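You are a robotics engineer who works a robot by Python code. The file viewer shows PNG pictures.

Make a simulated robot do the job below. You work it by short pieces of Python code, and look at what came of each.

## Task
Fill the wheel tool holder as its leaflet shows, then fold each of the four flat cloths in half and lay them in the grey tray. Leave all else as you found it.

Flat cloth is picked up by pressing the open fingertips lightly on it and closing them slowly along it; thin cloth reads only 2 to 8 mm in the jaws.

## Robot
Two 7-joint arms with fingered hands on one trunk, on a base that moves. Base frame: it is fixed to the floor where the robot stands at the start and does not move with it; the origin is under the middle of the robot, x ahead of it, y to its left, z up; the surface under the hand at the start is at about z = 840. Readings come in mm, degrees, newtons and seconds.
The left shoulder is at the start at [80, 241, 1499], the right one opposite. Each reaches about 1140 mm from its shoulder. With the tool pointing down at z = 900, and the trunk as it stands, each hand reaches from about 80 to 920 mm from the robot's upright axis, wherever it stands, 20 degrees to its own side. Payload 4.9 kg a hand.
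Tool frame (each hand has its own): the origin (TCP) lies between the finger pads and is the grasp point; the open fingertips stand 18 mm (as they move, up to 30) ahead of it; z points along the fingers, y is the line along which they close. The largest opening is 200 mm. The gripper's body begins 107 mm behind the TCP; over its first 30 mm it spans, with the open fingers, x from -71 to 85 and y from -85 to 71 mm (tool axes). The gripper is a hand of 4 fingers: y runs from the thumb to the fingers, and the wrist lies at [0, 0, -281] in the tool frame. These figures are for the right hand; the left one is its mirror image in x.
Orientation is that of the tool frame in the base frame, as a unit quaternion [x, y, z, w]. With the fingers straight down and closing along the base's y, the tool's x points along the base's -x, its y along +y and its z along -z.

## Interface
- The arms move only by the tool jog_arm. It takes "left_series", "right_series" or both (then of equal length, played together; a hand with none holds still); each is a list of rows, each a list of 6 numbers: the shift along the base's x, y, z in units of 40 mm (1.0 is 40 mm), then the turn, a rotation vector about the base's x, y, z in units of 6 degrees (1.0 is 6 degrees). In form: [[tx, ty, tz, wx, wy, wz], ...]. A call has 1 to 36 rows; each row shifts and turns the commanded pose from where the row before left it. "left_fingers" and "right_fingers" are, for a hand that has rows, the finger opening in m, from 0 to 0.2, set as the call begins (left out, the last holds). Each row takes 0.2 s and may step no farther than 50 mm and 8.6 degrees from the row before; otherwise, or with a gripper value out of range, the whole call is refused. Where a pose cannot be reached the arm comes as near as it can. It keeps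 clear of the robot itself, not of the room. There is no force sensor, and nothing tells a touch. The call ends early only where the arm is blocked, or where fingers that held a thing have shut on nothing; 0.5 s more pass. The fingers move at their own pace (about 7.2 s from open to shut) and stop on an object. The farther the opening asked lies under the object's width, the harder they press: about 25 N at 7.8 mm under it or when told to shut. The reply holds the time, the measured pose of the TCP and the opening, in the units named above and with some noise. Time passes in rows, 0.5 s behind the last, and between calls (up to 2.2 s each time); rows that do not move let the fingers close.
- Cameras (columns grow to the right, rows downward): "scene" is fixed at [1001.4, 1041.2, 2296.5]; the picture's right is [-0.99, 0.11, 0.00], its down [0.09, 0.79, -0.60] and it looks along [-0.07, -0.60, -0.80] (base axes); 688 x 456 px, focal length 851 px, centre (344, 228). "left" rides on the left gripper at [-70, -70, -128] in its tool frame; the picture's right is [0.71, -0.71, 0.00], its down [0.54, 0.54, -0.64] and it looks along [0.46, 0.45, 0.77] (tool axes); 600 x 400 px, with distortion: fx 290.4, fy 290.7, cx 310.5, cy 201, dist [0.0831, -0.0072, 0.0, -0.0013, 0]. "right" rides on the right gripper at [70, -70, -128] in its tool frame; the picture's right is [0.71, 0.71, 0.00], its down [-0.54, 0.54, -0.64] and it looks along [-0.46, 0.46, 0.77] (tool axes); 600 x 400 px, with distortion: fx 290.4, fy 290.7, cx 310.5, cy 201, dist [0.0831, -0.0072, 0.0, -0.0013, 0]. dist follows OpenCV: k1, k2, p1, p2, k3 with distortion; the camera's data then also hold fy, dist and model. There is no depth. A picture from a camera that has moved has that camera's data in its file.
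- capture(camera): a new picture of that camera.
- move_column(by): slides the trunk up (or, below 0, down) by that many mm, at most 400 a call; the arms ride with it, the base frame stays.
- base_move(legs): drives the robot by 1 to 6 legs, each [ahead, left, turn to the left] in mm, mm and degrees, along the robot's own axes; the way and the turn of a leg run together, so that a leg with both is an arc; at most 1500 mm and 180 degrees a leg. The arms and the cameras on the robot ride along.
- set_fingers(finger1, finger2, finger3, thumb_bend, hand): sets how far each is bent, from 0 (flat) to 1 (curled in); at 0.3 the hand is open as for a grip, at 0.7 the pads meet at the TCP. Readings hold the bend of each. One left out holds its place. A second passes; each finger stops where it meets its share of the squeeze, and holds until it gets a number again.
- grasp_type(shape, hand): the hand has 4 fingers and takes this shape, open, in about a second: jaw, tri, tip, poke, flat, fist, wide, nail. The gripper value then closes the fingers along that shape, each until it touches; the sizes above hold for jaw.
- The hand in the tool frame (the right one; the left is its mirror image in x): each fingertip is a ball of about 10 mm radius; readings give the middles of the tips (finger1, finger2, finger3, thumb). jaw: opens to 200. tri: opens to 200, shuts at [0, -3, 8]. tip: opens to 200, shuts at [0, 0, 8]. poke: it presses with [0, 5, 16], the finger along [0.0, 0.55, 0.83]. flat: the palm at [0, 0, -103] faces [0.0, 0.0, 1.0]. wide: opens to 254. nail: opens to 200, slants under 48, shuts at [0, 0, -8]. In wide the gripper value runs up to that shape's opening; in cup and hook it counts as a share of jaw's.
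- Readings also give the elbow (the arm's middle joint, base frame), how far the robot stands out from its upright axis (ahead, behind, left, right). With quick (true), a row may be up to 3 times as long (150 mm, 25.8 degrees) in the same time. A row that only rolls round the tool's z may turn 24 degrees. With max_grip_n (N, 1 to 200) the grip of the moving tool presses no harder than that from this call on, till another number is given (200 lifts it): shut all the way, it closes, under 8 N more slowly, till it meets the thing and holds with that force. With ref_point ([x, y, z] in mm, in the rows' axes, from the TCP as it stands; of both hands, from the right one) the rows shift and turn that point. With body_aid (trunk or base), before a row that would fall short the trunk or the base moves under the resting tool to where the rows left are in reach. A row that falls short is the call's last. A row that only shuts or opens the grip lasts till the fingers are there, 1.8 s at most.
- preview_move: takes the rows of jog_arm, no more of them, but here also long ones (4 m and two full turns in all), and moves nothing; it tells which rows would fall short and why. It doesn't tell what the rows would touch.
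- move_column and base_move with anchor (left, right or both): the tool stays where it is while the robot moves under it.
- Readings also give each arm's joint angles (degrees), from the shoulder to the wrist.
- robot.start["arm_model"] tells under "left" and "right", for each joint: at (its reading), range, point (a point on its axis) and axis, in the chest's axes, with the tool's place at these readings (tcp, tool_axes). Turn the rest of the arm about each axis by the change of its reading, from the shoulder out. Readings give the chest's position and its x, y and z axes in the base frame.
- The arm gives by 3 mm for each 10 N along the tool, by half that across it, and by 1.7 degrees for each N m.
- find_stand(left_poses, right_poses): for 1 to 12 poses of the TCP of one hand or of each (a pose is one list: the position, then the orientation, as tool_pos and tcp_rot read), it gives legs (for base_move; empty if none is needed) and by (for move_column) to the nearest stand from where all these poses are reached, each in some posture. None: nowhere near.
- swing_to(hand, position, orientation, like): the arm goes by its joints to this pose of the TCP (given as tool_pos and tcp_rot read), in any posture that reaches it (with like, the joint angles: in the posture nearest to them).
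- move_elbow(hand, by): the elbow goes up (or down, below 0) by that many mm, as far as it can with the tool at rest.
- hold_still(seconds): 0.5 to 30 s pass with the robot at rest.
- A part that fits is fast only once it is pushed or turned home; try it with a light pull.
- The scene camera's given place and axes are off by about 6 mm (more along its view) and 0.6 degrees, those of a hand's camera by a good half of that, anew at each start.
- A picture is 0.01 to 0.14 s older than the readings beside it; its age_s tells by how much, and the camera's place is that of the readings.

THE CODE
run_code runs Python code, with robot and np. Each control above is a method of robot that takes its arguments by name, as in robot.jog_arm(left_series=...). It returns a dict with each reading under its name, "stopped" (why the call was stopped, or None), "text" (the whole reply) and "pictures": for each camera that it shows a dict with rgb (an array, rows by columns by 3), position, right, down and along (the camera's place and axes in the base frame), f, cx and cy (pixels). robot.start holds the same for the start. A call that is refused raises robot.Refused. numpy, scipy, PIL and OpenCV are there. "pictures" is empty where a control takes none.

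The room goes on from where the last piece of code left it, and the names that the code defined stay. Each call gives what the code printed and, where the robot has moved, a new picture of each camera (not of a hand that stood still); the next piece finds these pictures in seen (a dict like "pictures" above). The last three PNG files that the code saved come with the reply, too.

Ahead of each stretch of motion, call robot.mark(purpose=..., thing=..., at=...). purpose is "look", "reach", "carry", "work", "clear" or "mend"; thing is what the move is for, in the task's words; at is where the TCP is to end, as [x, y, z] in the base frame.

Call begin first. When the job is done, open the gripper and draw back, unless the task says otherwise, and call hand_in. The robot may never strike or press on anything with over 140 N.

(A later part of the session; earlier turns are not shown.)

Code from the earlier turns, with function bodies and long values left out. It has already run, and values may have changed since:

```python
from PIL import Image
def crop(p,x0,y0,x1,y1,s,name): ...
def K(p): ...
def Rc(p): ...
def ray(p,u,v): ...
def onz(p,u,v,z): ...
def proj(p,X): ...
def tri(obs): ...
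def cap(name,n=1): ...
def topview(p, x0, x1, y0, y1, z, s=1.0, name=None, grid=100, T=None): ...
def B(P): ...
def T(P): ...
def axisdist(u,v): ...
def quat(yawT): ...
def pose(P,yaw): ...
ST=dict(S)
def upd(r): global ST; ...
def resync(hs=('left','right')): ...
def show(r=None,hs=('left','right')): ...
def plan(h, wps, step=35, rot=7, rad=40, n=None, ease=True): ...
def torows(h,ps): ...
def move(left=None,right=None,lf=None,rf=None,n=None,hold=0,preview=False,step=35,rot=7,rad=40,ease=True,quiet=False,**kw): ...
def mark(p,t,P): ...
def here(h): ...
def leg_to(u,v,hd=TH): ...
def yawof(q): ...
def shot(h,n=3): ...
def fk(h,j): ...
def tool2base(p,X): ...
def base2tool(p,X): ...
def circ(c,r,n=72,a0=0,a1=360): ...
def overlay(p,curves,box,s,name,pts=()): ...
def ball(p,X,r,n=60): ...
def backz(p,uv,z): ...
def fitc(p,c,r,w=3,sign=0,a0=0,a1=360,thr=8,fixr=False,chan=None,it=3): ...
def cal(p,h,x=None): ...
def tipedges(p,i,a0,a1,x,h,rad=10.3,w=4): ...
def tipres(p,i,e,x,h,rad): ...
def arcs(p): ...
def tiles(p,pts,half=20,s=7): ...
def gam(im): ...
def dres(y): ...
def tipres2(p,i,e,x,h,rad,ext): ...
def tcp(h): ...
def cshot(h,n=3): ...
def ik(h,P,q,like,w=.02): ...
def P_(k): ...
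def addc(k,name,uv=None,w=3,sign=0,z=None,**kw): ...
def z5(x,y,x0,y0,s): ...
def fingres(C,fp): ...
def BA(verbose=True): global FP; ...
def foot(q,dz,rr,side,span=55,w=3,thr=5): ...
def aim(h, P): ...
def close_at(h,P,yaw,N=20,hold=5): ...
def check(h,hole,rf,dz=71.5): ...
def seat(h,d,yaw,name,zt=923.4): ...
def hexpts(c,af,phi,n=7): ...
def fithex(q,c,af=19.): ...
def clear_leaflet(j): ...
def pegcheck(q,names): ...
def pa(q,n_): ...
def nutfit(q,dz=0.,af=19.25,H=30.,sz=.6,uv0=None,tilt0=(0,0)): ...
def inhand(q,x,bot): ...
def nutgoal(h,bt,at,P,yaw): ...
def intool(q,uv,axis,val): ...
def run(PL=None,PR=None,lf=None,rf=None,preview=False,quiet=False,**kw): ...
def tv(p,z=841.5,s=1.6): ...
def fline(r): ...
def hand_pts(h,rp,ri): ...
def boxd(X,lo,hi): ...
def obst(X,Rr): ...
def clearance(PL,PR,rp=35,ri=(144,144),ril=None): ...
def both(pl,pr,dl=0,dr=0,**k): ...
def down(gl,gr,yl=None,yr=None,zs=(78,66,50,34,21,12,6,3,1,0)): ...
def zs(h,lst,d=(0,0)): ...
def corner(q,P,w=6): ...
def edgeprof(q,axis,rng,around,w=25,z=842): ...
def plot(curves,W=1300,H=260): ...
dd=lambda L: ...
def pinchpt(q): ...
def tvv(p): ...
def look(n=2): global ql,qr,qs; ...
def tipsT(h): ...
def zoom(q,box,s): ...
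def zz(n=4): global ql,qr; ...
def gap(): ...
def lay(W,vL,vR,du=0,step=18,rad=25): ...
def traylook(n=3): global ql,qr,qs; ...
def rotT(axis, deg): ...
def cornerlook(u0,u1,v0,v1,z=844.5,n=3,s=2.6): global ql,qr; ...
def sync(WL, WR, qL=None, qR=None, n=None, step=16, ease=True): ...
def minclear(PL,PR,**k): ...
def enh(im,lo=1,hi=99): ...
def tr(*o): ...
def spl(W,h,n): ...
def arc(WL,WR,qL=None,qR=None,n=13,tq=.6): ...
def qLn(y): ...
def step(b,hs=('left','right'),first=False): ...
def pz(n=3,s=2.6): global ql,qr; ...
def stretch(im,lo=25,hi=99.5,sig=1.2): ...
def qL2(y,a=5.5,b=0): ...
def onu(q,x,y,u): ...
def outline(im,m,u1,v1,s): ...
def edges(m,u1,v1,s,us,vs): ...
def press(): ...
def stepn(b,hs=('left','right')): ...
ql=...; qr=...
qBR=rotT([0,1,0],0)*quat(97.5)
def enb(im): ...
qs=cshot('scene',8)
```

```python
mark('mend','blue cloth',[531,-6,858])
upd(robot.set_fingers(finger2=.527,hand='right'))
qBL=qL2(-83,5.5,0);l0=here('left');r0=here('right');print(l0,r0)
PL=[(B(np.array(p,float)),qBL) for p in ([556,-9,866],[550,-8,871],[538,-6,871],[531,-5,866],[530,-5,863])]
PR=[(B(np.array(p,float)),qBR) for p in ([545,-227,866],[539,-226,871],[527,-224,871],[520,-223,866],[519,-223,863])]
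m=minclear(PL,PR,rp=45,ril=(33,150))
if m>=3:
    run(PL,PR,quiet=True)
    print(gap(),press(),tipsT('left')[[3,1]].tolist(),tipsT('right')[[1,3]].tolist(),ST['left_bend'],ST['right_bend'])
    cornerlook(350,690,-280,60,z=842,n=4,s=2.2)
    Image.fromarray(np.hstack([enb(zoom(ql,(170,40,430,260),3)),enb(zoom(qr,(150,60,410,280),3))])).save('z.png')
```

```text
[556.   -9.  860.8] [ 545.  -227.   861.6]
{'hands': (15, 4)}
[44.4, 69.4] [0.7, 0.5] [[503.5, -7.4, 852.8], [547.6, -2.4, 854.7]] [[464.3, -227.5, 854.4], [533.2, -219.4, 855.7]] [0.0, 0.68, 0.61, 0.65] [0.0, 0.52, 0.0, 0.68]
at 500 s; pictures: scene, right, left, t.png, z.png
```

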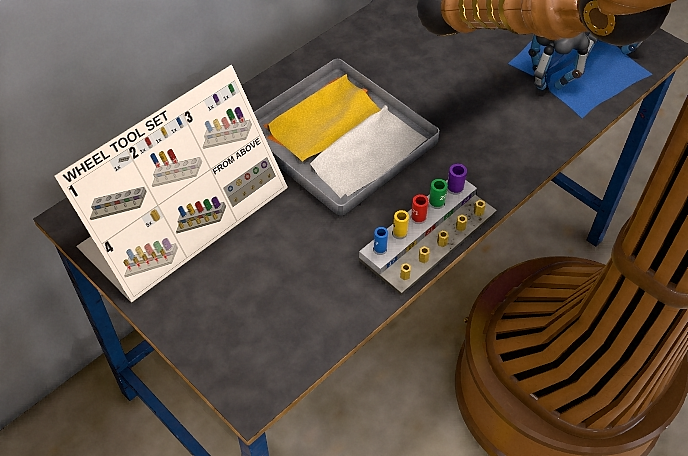

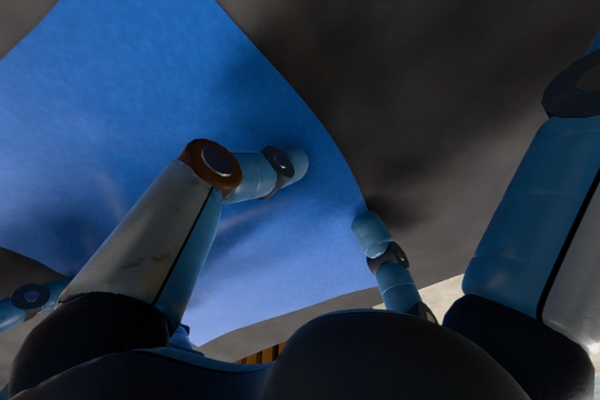

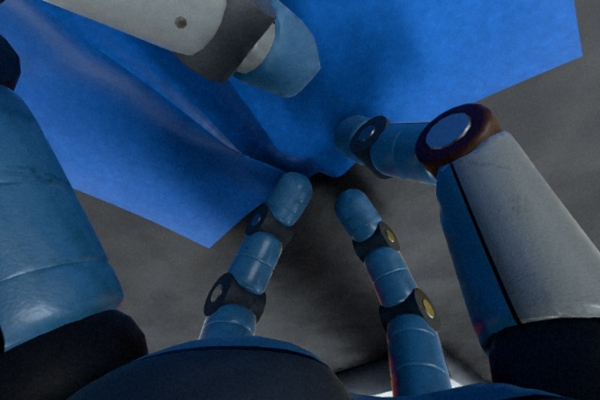

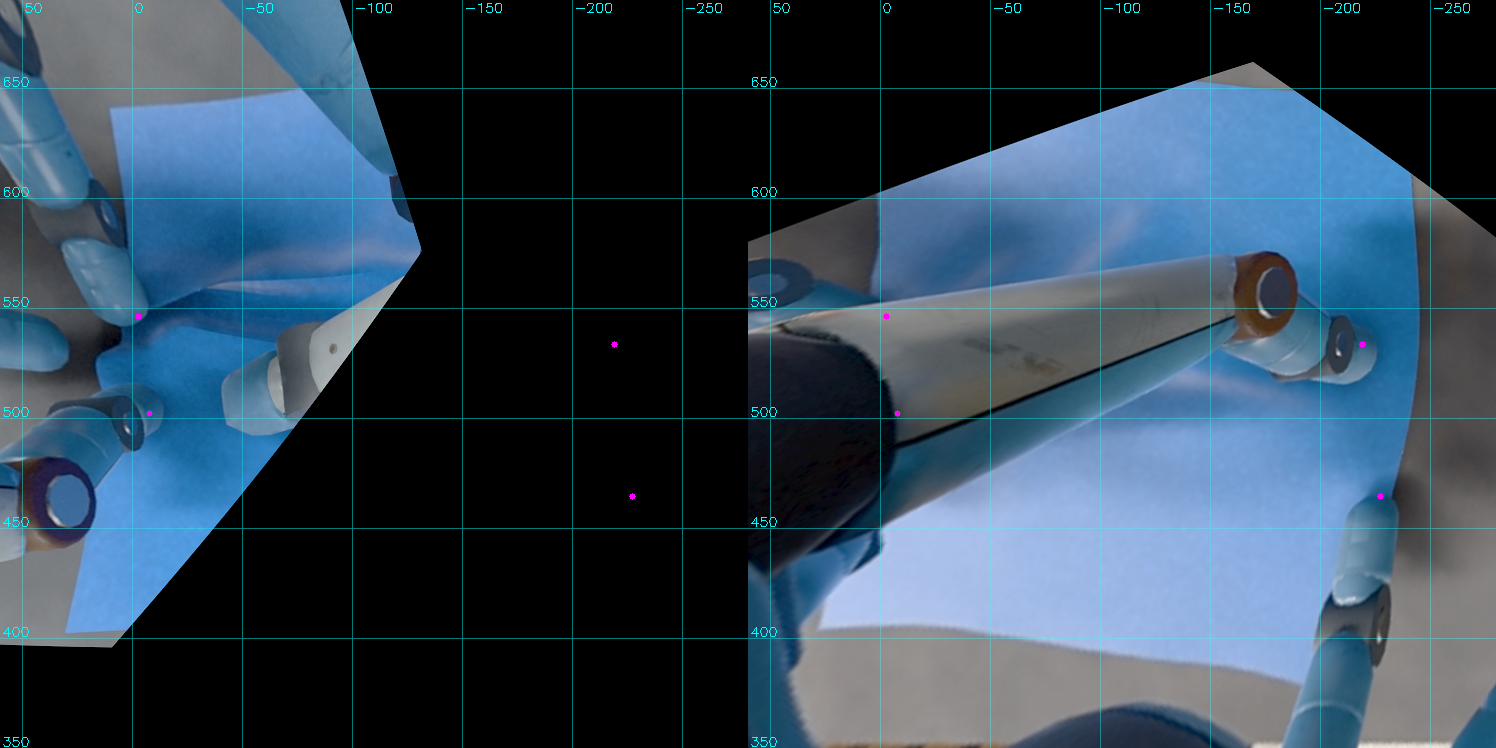

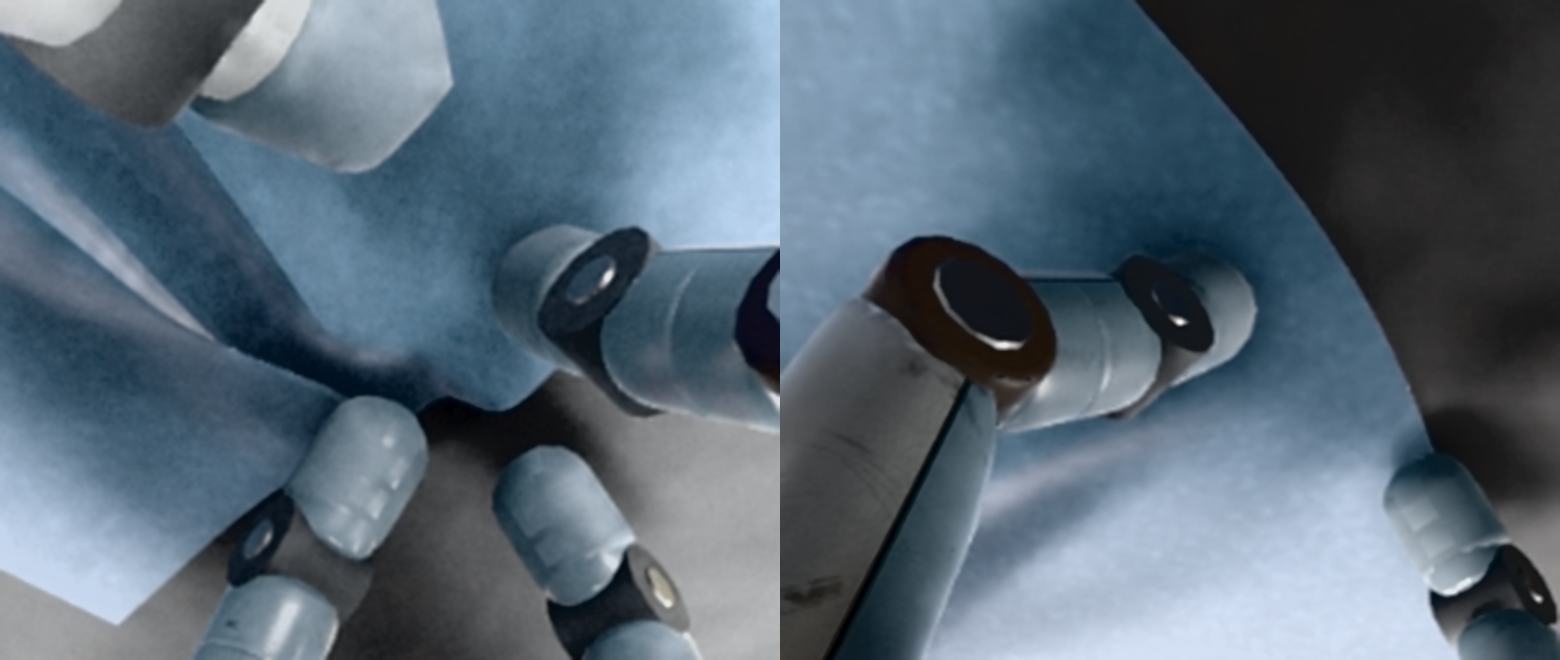

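```python
print(ST['left_fingertips'],ST['right_fingertips'])
mark('work','blue cloth',[530,-5,859.5])
qBR=rotT([0,1,0],.4)*quat(97.5)
PL=[(B(np.array(p,float)),qBL) for p in ([530,-5,862],[530,-5,860.5],[530,-5,859.8])]
PR=[(B(np.array(p,float)),qBR) for p in ([522,-221,862.5],[523,-220.5,860.8],[523,-220.5,859.2])]
m=minclear(PL,PR,rp=45,ril=(33,150))
if m>=3:
    run(PL,PR,quiet=True)
    print(gap(),press(),tipsT('left')[[3,1]].tolist(),tipsT('right')[[1,3]].tolist())
    stepn(.585,('right',));print(ST['left_bend'],ST['right_bend'])
    cornerlook(350,690,-280,60,z=842,n=4,s=2.2)
    Image.fromarray(np.hstack([enb(zoom(ql,(170,40,430,260),3)),enb(zoom(qr,(150,60,410,280),3))])).save('z.png')
```

```text
[[-149.6, 0.3, -17.5], [-0.2, 15.1, 9.0], [32.2, 0.4, 7.5], [0.2, -29.3, 11.0]] [[153.2, 0.1, -19.8], [-0.5, 55.0, 9.2], [-153.6, 0.2, -20.7], [0.3, -14.4, 7.8]]
{'hands': (10, 2)}
[43.3, 69.4] [2.2, 1.1] [[503.6, -7.1, 851.7], [546.6, -2.4, 852.9]] [[467.5, -224.8, 851.3], [536.4, -216.7, 852.4]]
0.585 [43.3, 52.9] [2.2, 0.6] [[503.6, -7.1, 851.7], [546.7, -2.5, 852.9]] [[483.1, -223.3, 852.2], [535.7, -217.4, 851.3]]
[0.0, 0.68, 0.61, 0.65] [0.0, 0.58, 0.0, 0.68]
at 503 s; pictures: scene, right, t.png, z.png
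```

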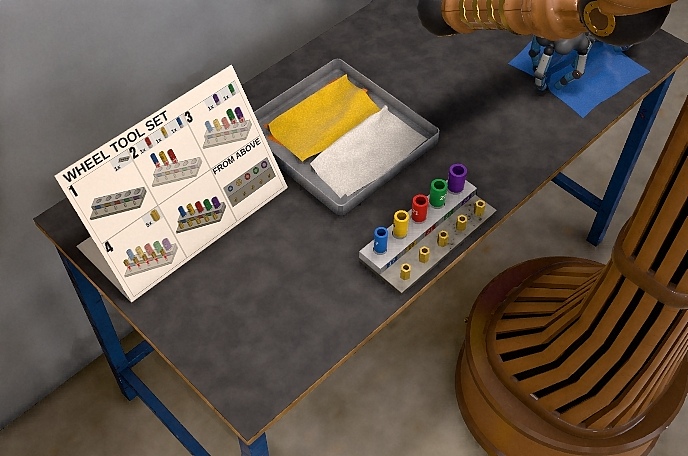

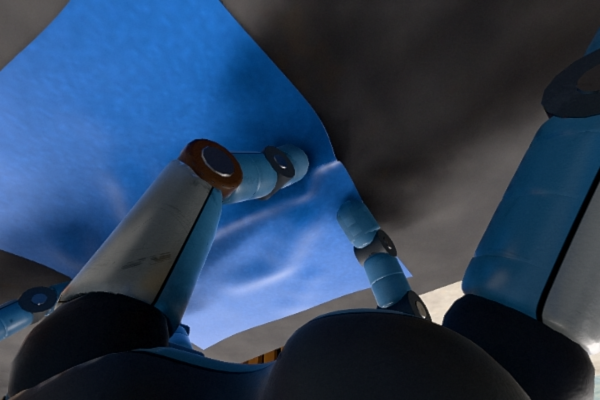

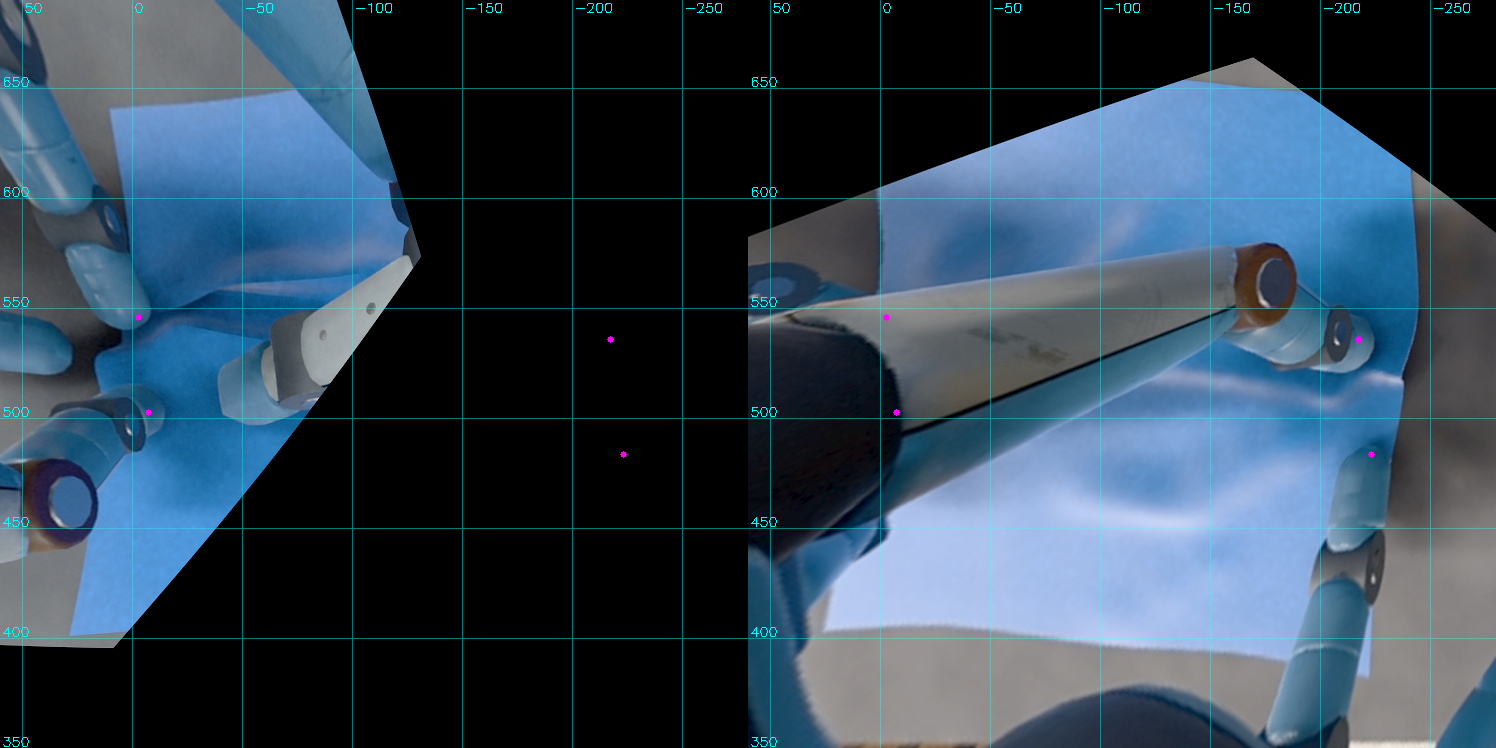

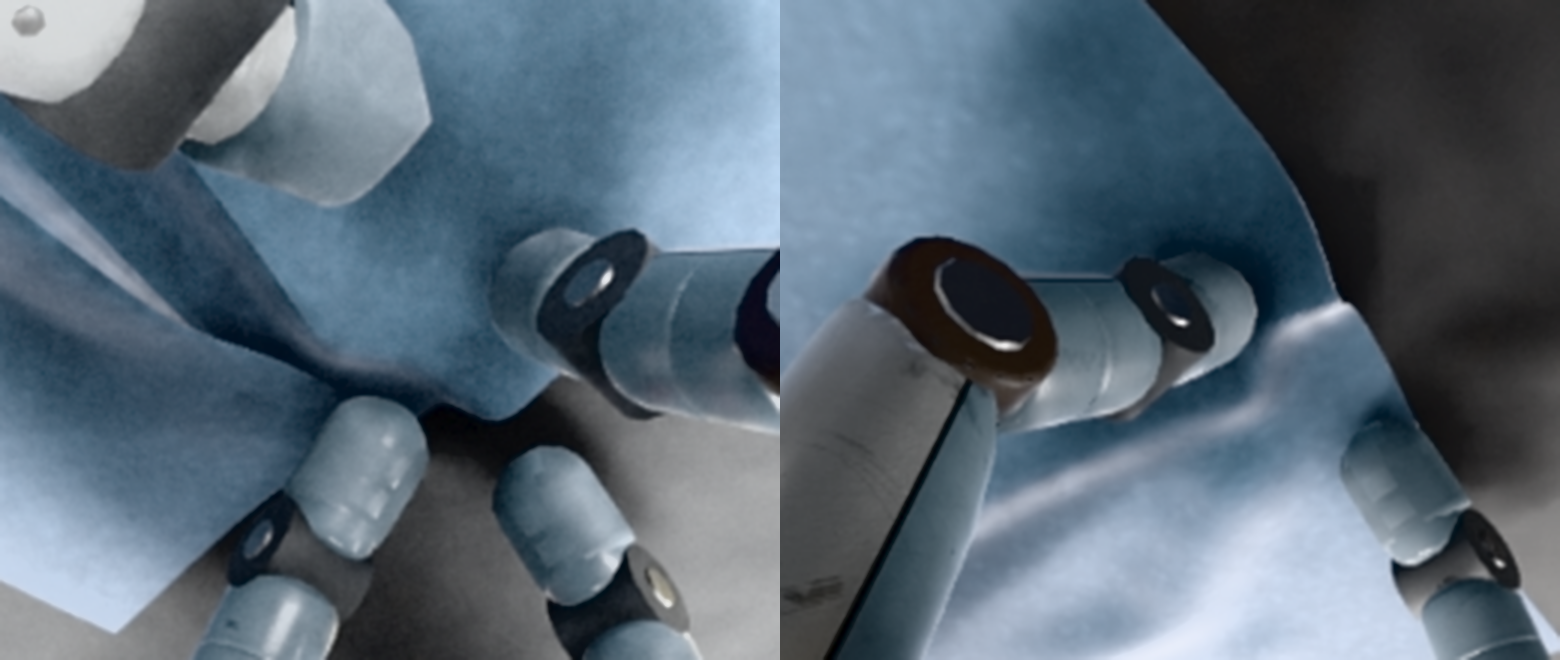

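```python
stepn(.635,('right',));stepn(.675,('left',));print(ST['left_bend'],ST['right_bend'])
cornerlook(350,690,-280,60,z=842,n=4,s=2.2)
Image.fromarray(np.hstack([enb(zoom(ql,(220,70,420,250),4)),enb(zoom(qr,(210,80,410,260),4))])).save('z.png')
```

```text
0.635 [43.3, 42.4] [2.2, 0.6] [[503.6, -7.1, 851.7], [546.7, -2.5, 852.9]] [[493.4, -222.6, 852.8], [535.6, -217.8, 851.3]]
0.675 [30.4, 41.5] [0.7, 0.7] [[516.8, -6.2, 853.2], [547.0, -2.6, 852.1]] [[494.1, -221.5, 851.4], [535.5, -217.7, 851.5]]
[0.0, 0.68, 0.61, 0.67] [0.0, 0.63, 0.0, 0.68]
at 505 s; pictures: scene, t.png, z.png
```

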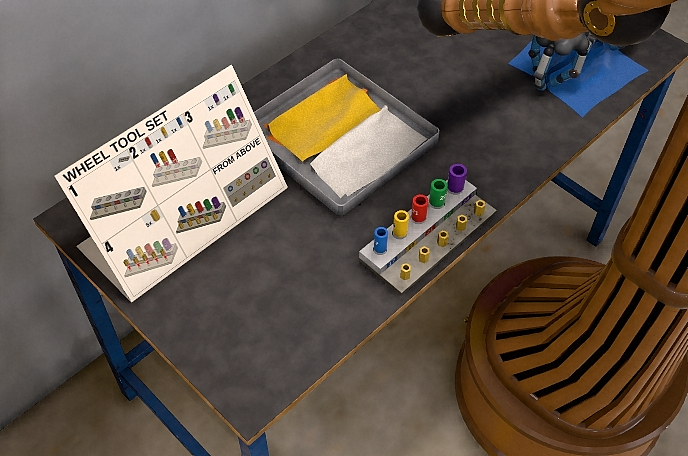

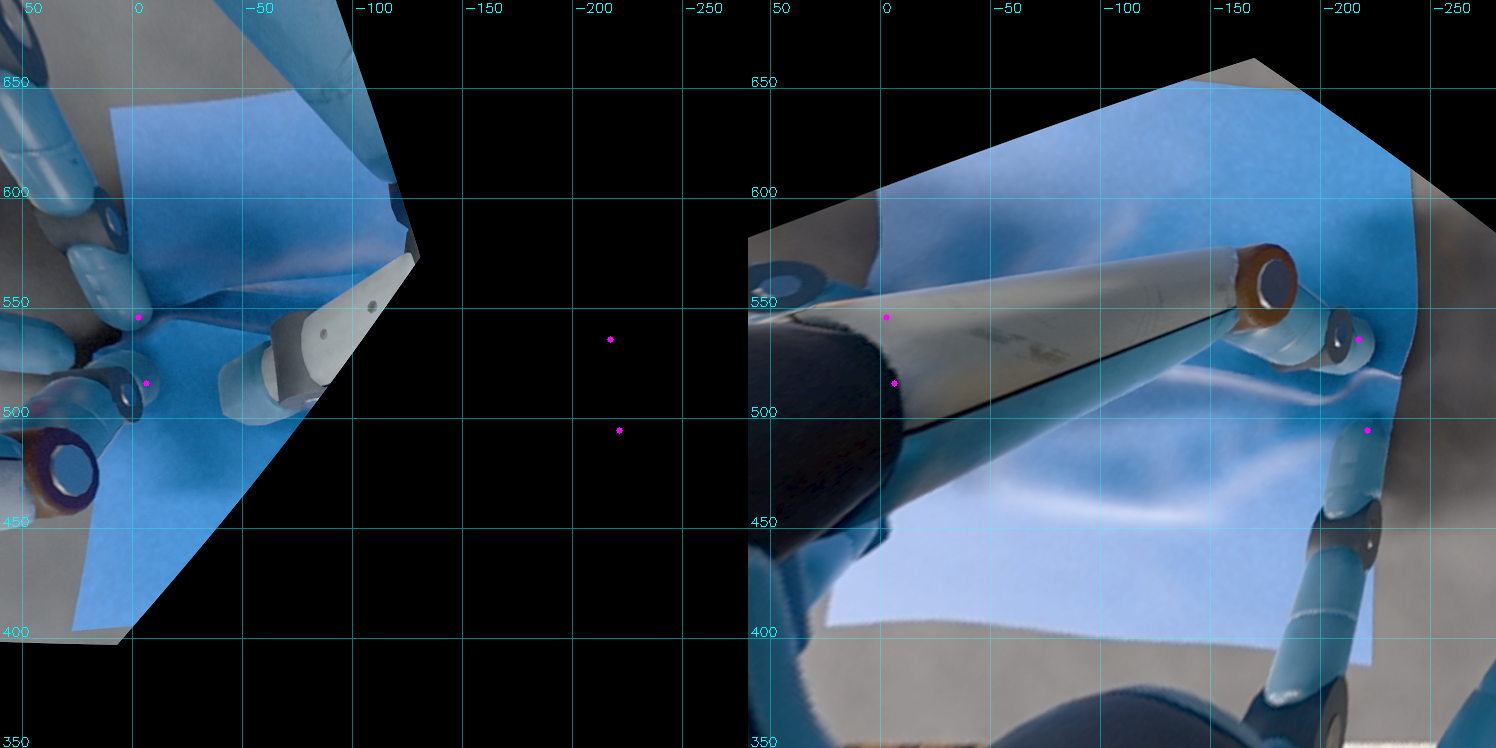

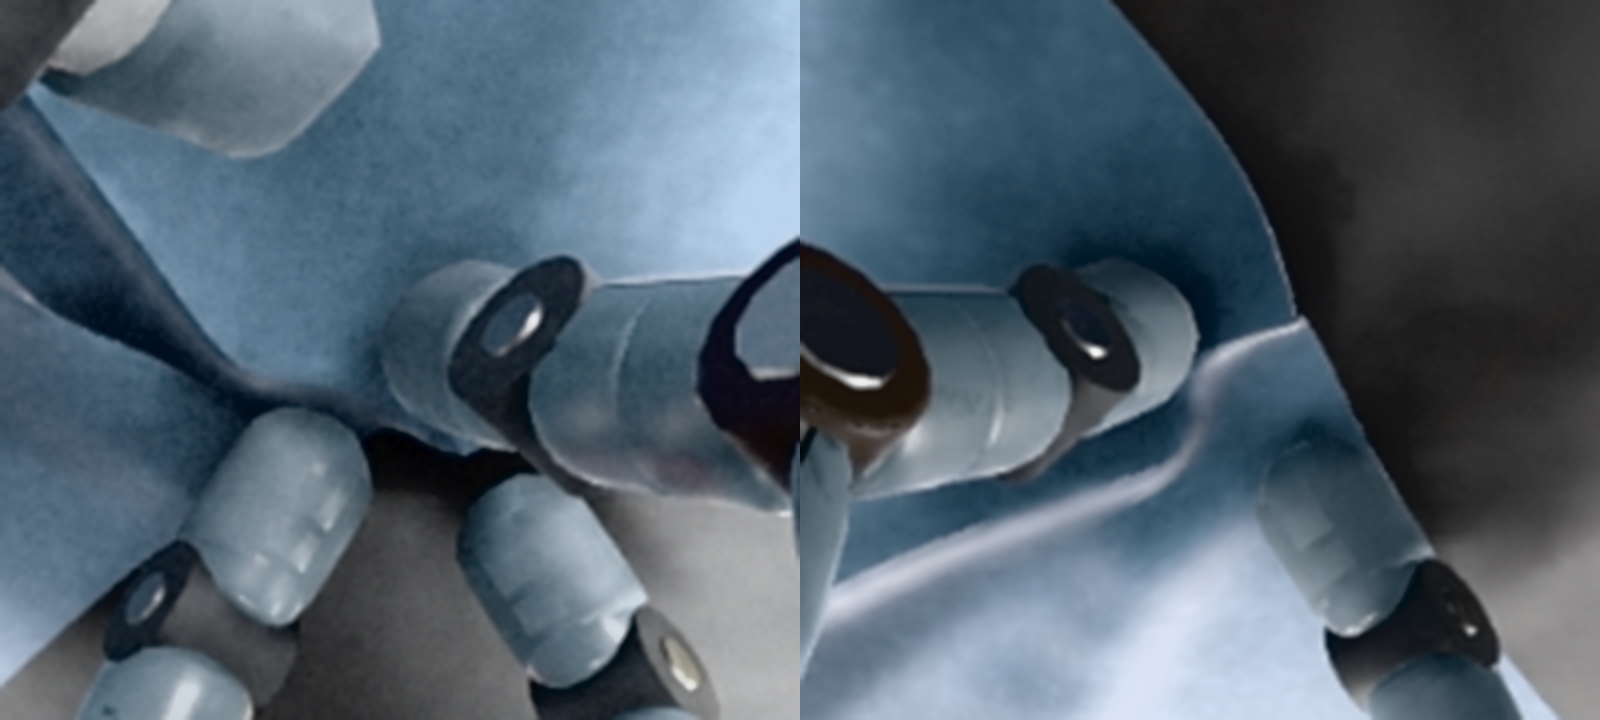

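```python
mark('mend','blue cloth',here('left'))
upd(robot.set_fingers(finger2=.585,hand='right'));upd(robot.set_fingers(thumb_bend=.607,hand='left'))
print(gap(),press(),tipsT('left')[[3,1]].tolist(),tipsT('right')[[1,3]].tolist())
qBL=qL2(-83,5.5,-1.2);qBR=rotT([0,1,0],-.7)*quat(97.5)
PL=[(B(np.array([530,-5,858.6])),qBL)];PR=[(B(np.array([523,-220.5,858.7])),qBR)]
m=minclear(PL,PR,rp=38,ril=(33,150))
if m>=3:
    run(PL,PR,quiet=True)
    print(gap(),press(),tipsT('left')[[3,1]].tolist(),tipsT('right')[[1,3]].tolist())
    cornerlook(350,690,-280,60,z=842,n=4,s=2.2)
    Image.fromarray(np.hstack([enb(zoom(ql,(220,70,420,250),4)),enb(zoom(qr,(210,80,410,260),4))])).save('z.png')
```

```text
[49.9, 53.0] [0.7, 0.6] [[497.5, -8.9, 852.4], [547.0, -2.7, 852.1]] [[483.0, -224.6, 852.2], [535.6, -217.7, 851.4]]
{'hands': (10, 0)}
[49.9, 52.5] [1.8, 0.9] [[497.4, -8.6, 851.5], [546.9, -2.4, 852.4]] [[483.2, -223.5, 851.3], [535.4, -217.4, 851.3]]
at 507 s; pictures: scene, left, t.png, z.png
```

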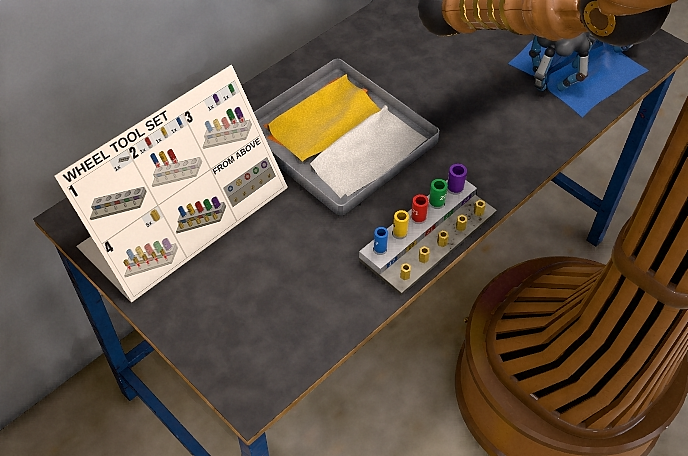

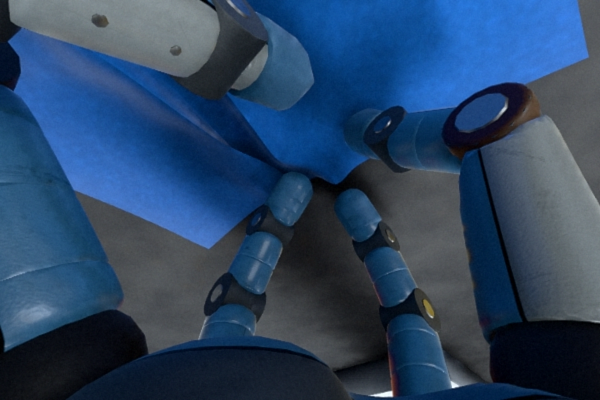

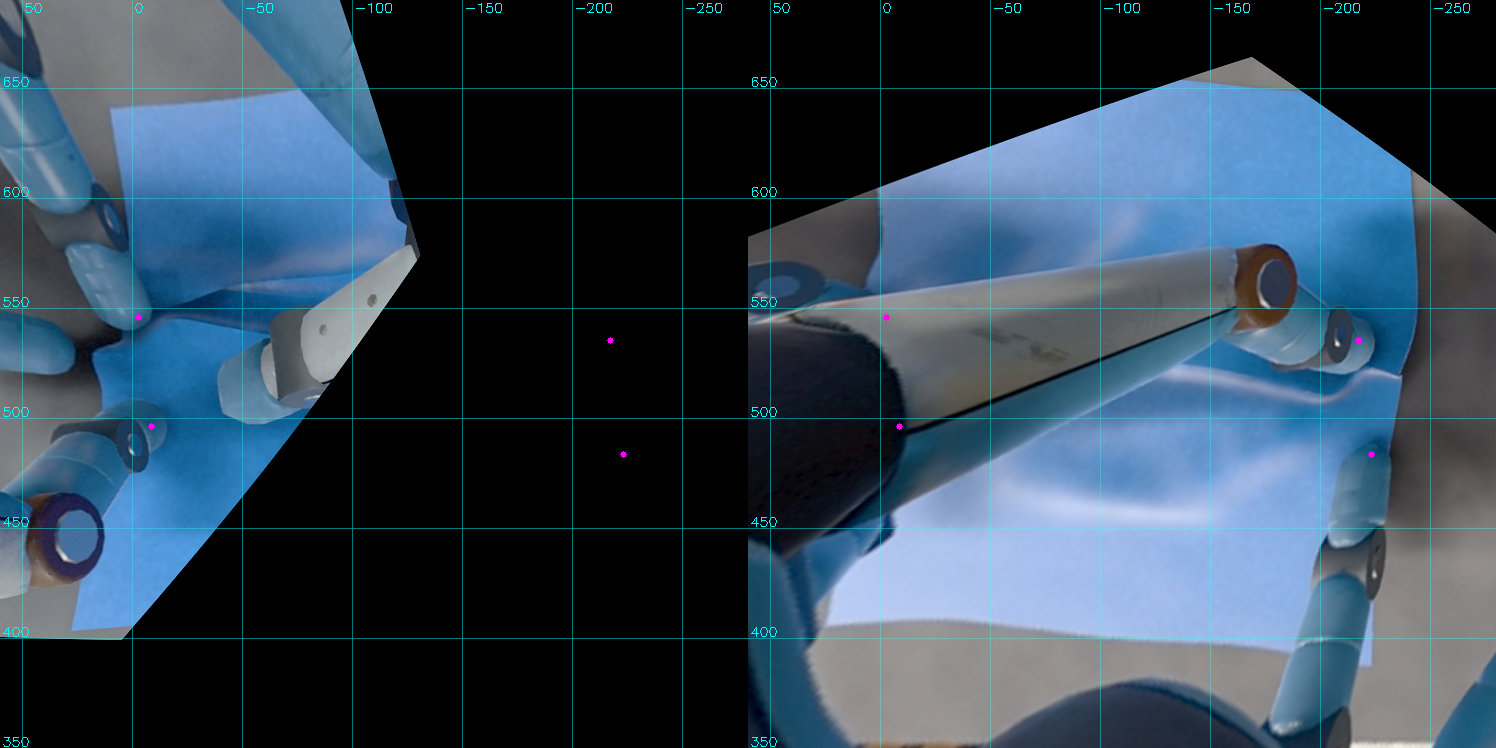

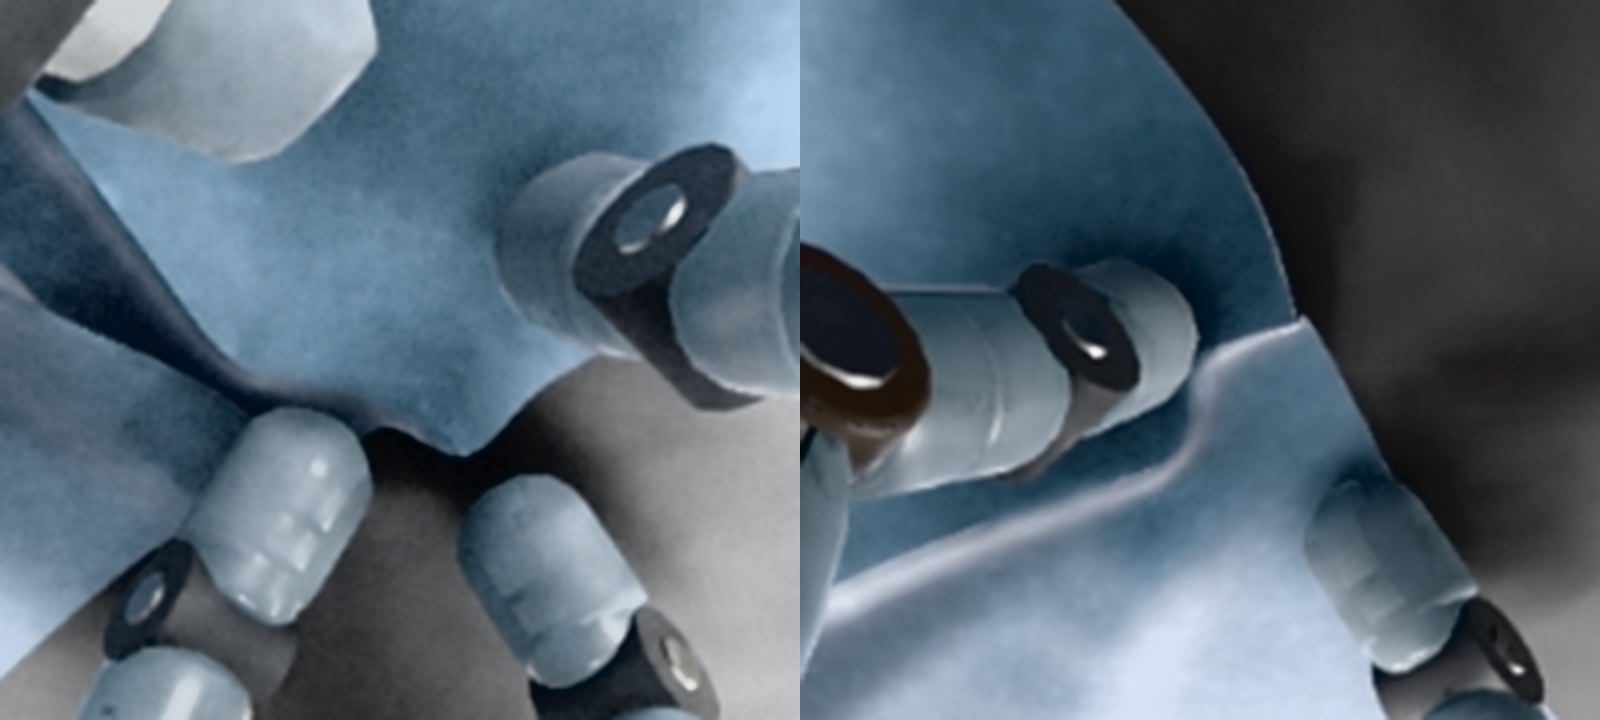

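```python
mark('work','blue cloth',here('left'))
run(None,zs('right',[-.7]),quiet=True)
stepn(.63,('right',));stepn(.655,('left',));print(ST['left_bend'],ST['right_bend'])
cornerlook(350,690,-280,60,z=842,n=4,s=2.2)
Image.fromarray(np.hstack([enb(zoom(ql,(220,70,420,250),4)),enb(zoom(qr,(210,80,410,260),4))])).save('z.png')
```

```text
0.63 [49.9, 50.9] [1.9, 2.3] [[497.7, -8.7, 851.7], [547.2, -2.6, 852.4]] [[483.3, -223.9, 851.9], [533.7, -217.3, 851.9]]
0.655 [25.3, 51.2] [1.0, 2.3] [[521.8, -6.5, 856.0], [546.3, -1.6, 852.0]] [[483.5, -224.1, 851.7], [534.3, -217.5, 851.9]]
[0.0, 0.69, 0.61, 0.67] [0.0, 0.58, 0.0, 0.68]
at 511 s; pictures: scene, left, t.png, z.png
```

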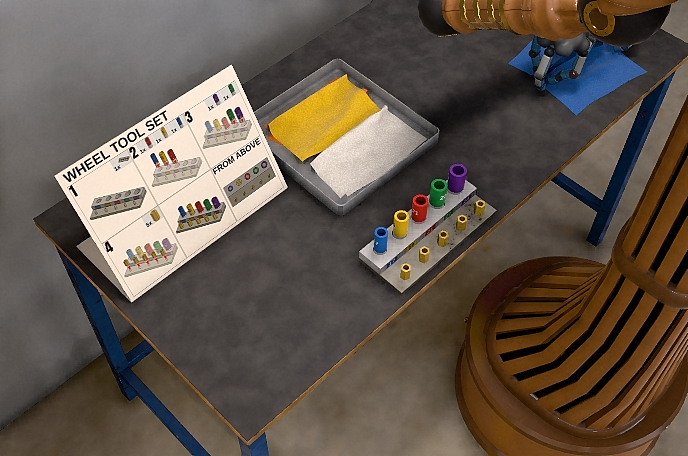

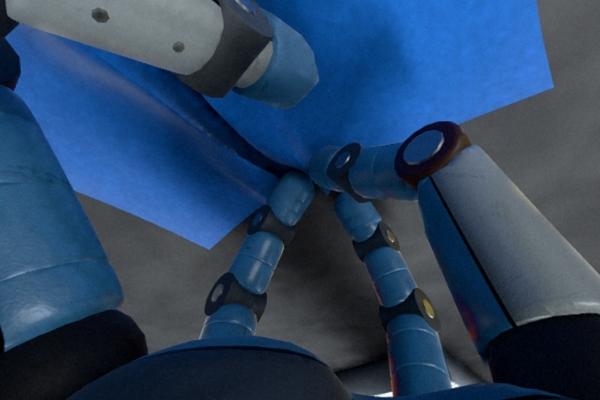

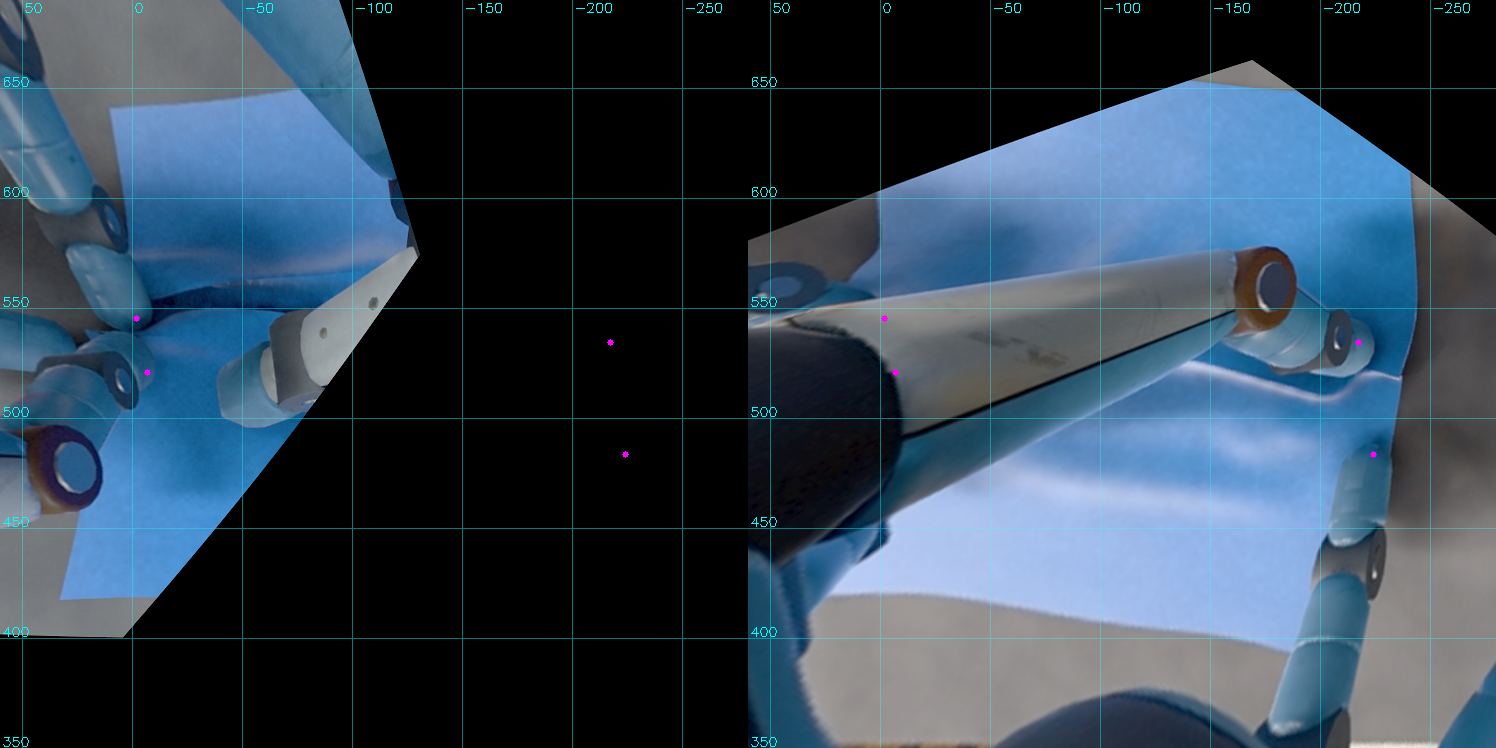

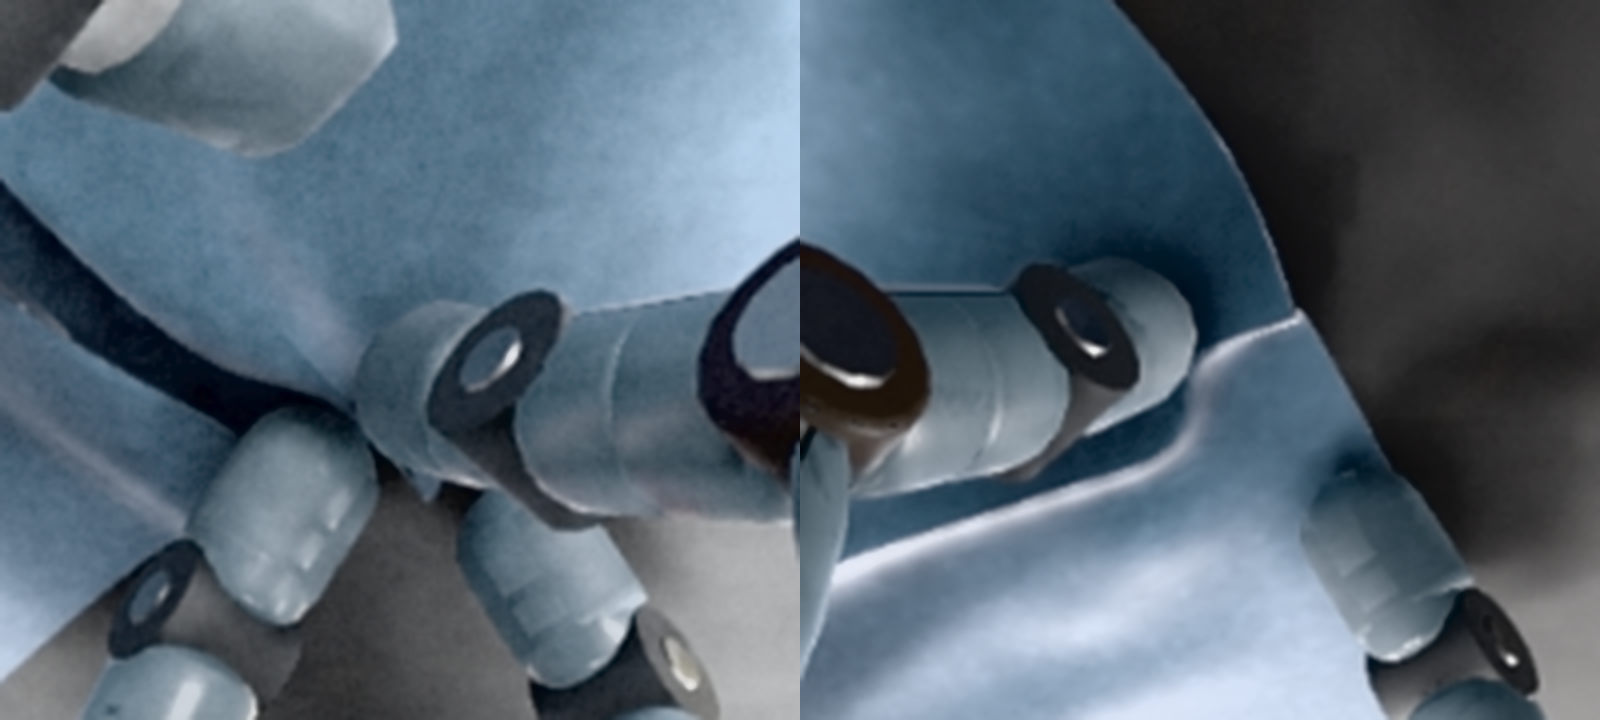

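```python
mark('mend','blue cloth',here('left'))
run(zs('left',[-1.3]),None,quiet=True)
upd(robot.set_fingers(finger2=.575,hand='left'))
print(gap(),press(),tipsT('left')[[3,1]].tolist(),tipsT('right')[[1,3]].tolist(),ST['left_bend'],ST['right_bend'])
cornerlook(350,690,-280,60,z=842,n=4,s=2.2)
Image.fromarray(np.hstack([enb(zoom(ql,(190,70,420,270),3.6)),enb(zoom(qr,(200,70,400,270),3.6))])).save('z.png')
```

```text
[49.9, 51.2] [3.6, 2.3] [[510.1, -6.9, 851.8], [559.6, -1.2, 854.3]] [[483.0, -224.2, 851.6], [533.8, -217.6, 851.9]] [0.0, 0.63, 0.61, 0.66] [0.0, 0.59, 0.0, 0.68]
at 513 s; pictures: scene, t.png, z.png
```

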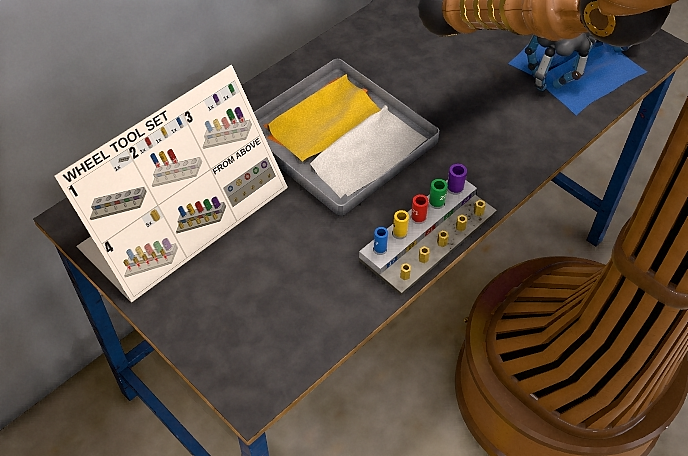

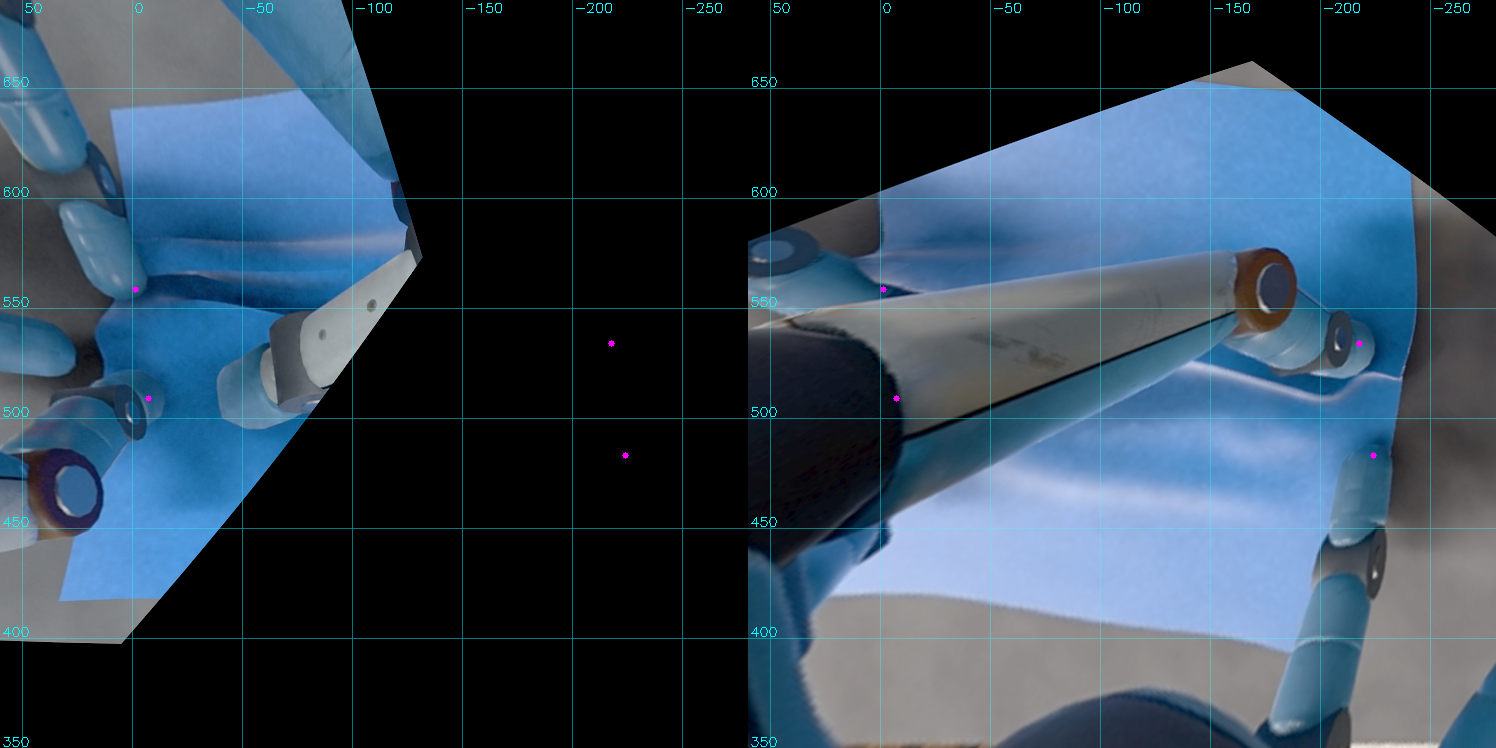

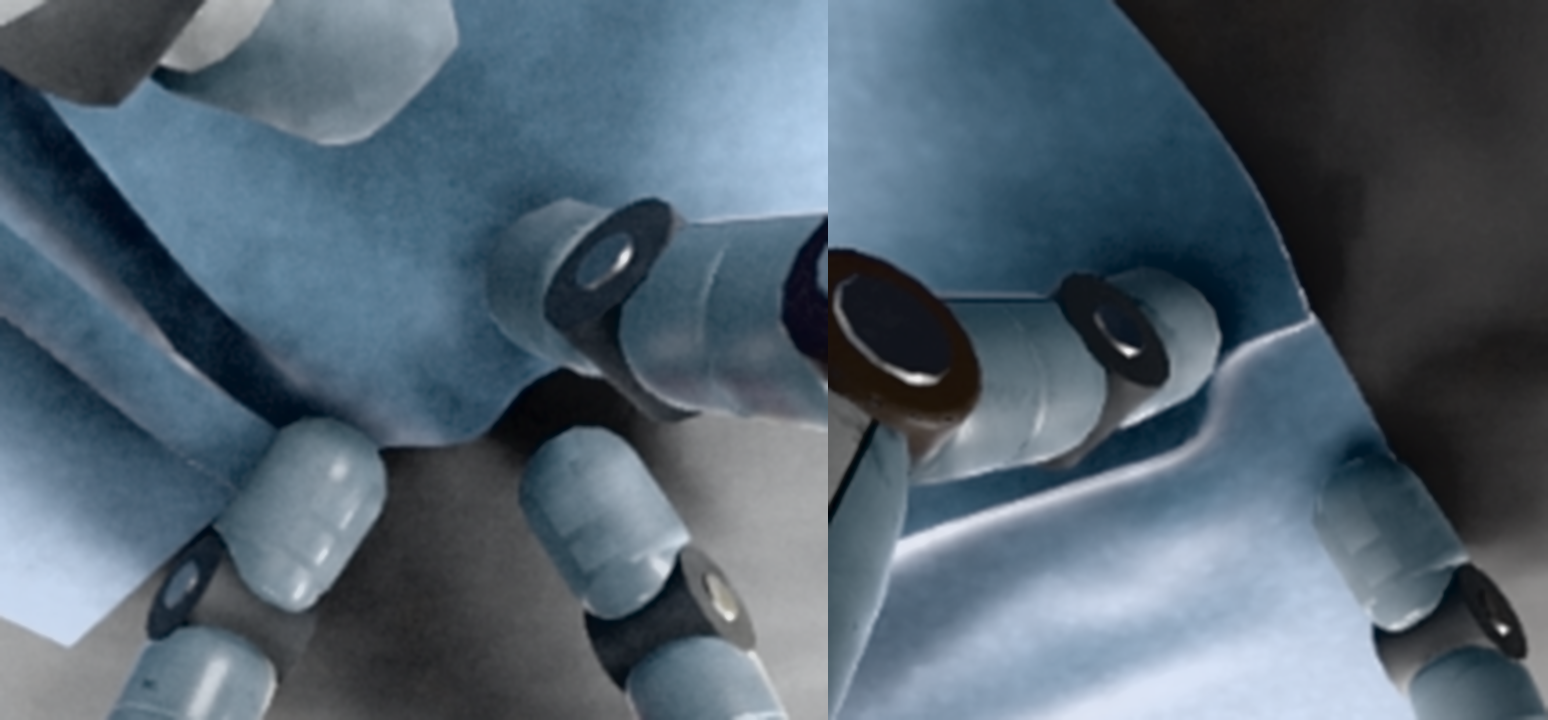

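```python
run(zs('left',[3,8,16,24]),zs('right',[1,2,3.5,6]),quiet=True)
print(gap(),press(),tipsT('left')[[3,1]].tolist(),tipsT('right')[[1,3]].tolist(),ST['left_bend'],ST['right_bend'])
cornerlook(350,690,-280,60,z=842,n=6,s=2.2)
Image.fromarray(np.hstack([enb(zoom(ql,(150,30,400,250),3.3)),enb(zoom(qr,(190,60,400,280),3.3))])).save('z.png')
qs=cshot('scene',12);Image.fromarray(enb(zoom(qs,(500,30,620,120),10))).save('s.png')
```

```text
[64.3, 48.9] [1.0, 0.4] [[509.7, -6.1, 873.9], [573.5, 1.6, 875.1]] [[486.9, -223.0, 855.4], [535.4, -217.3, 856.1]] [0.0, 0.57, 0.61, 0.65] [0.0, 0.6, 0.0, 0.68]
at 514 s; pictures: scene, right, left, t.png, z.png, s.png
```

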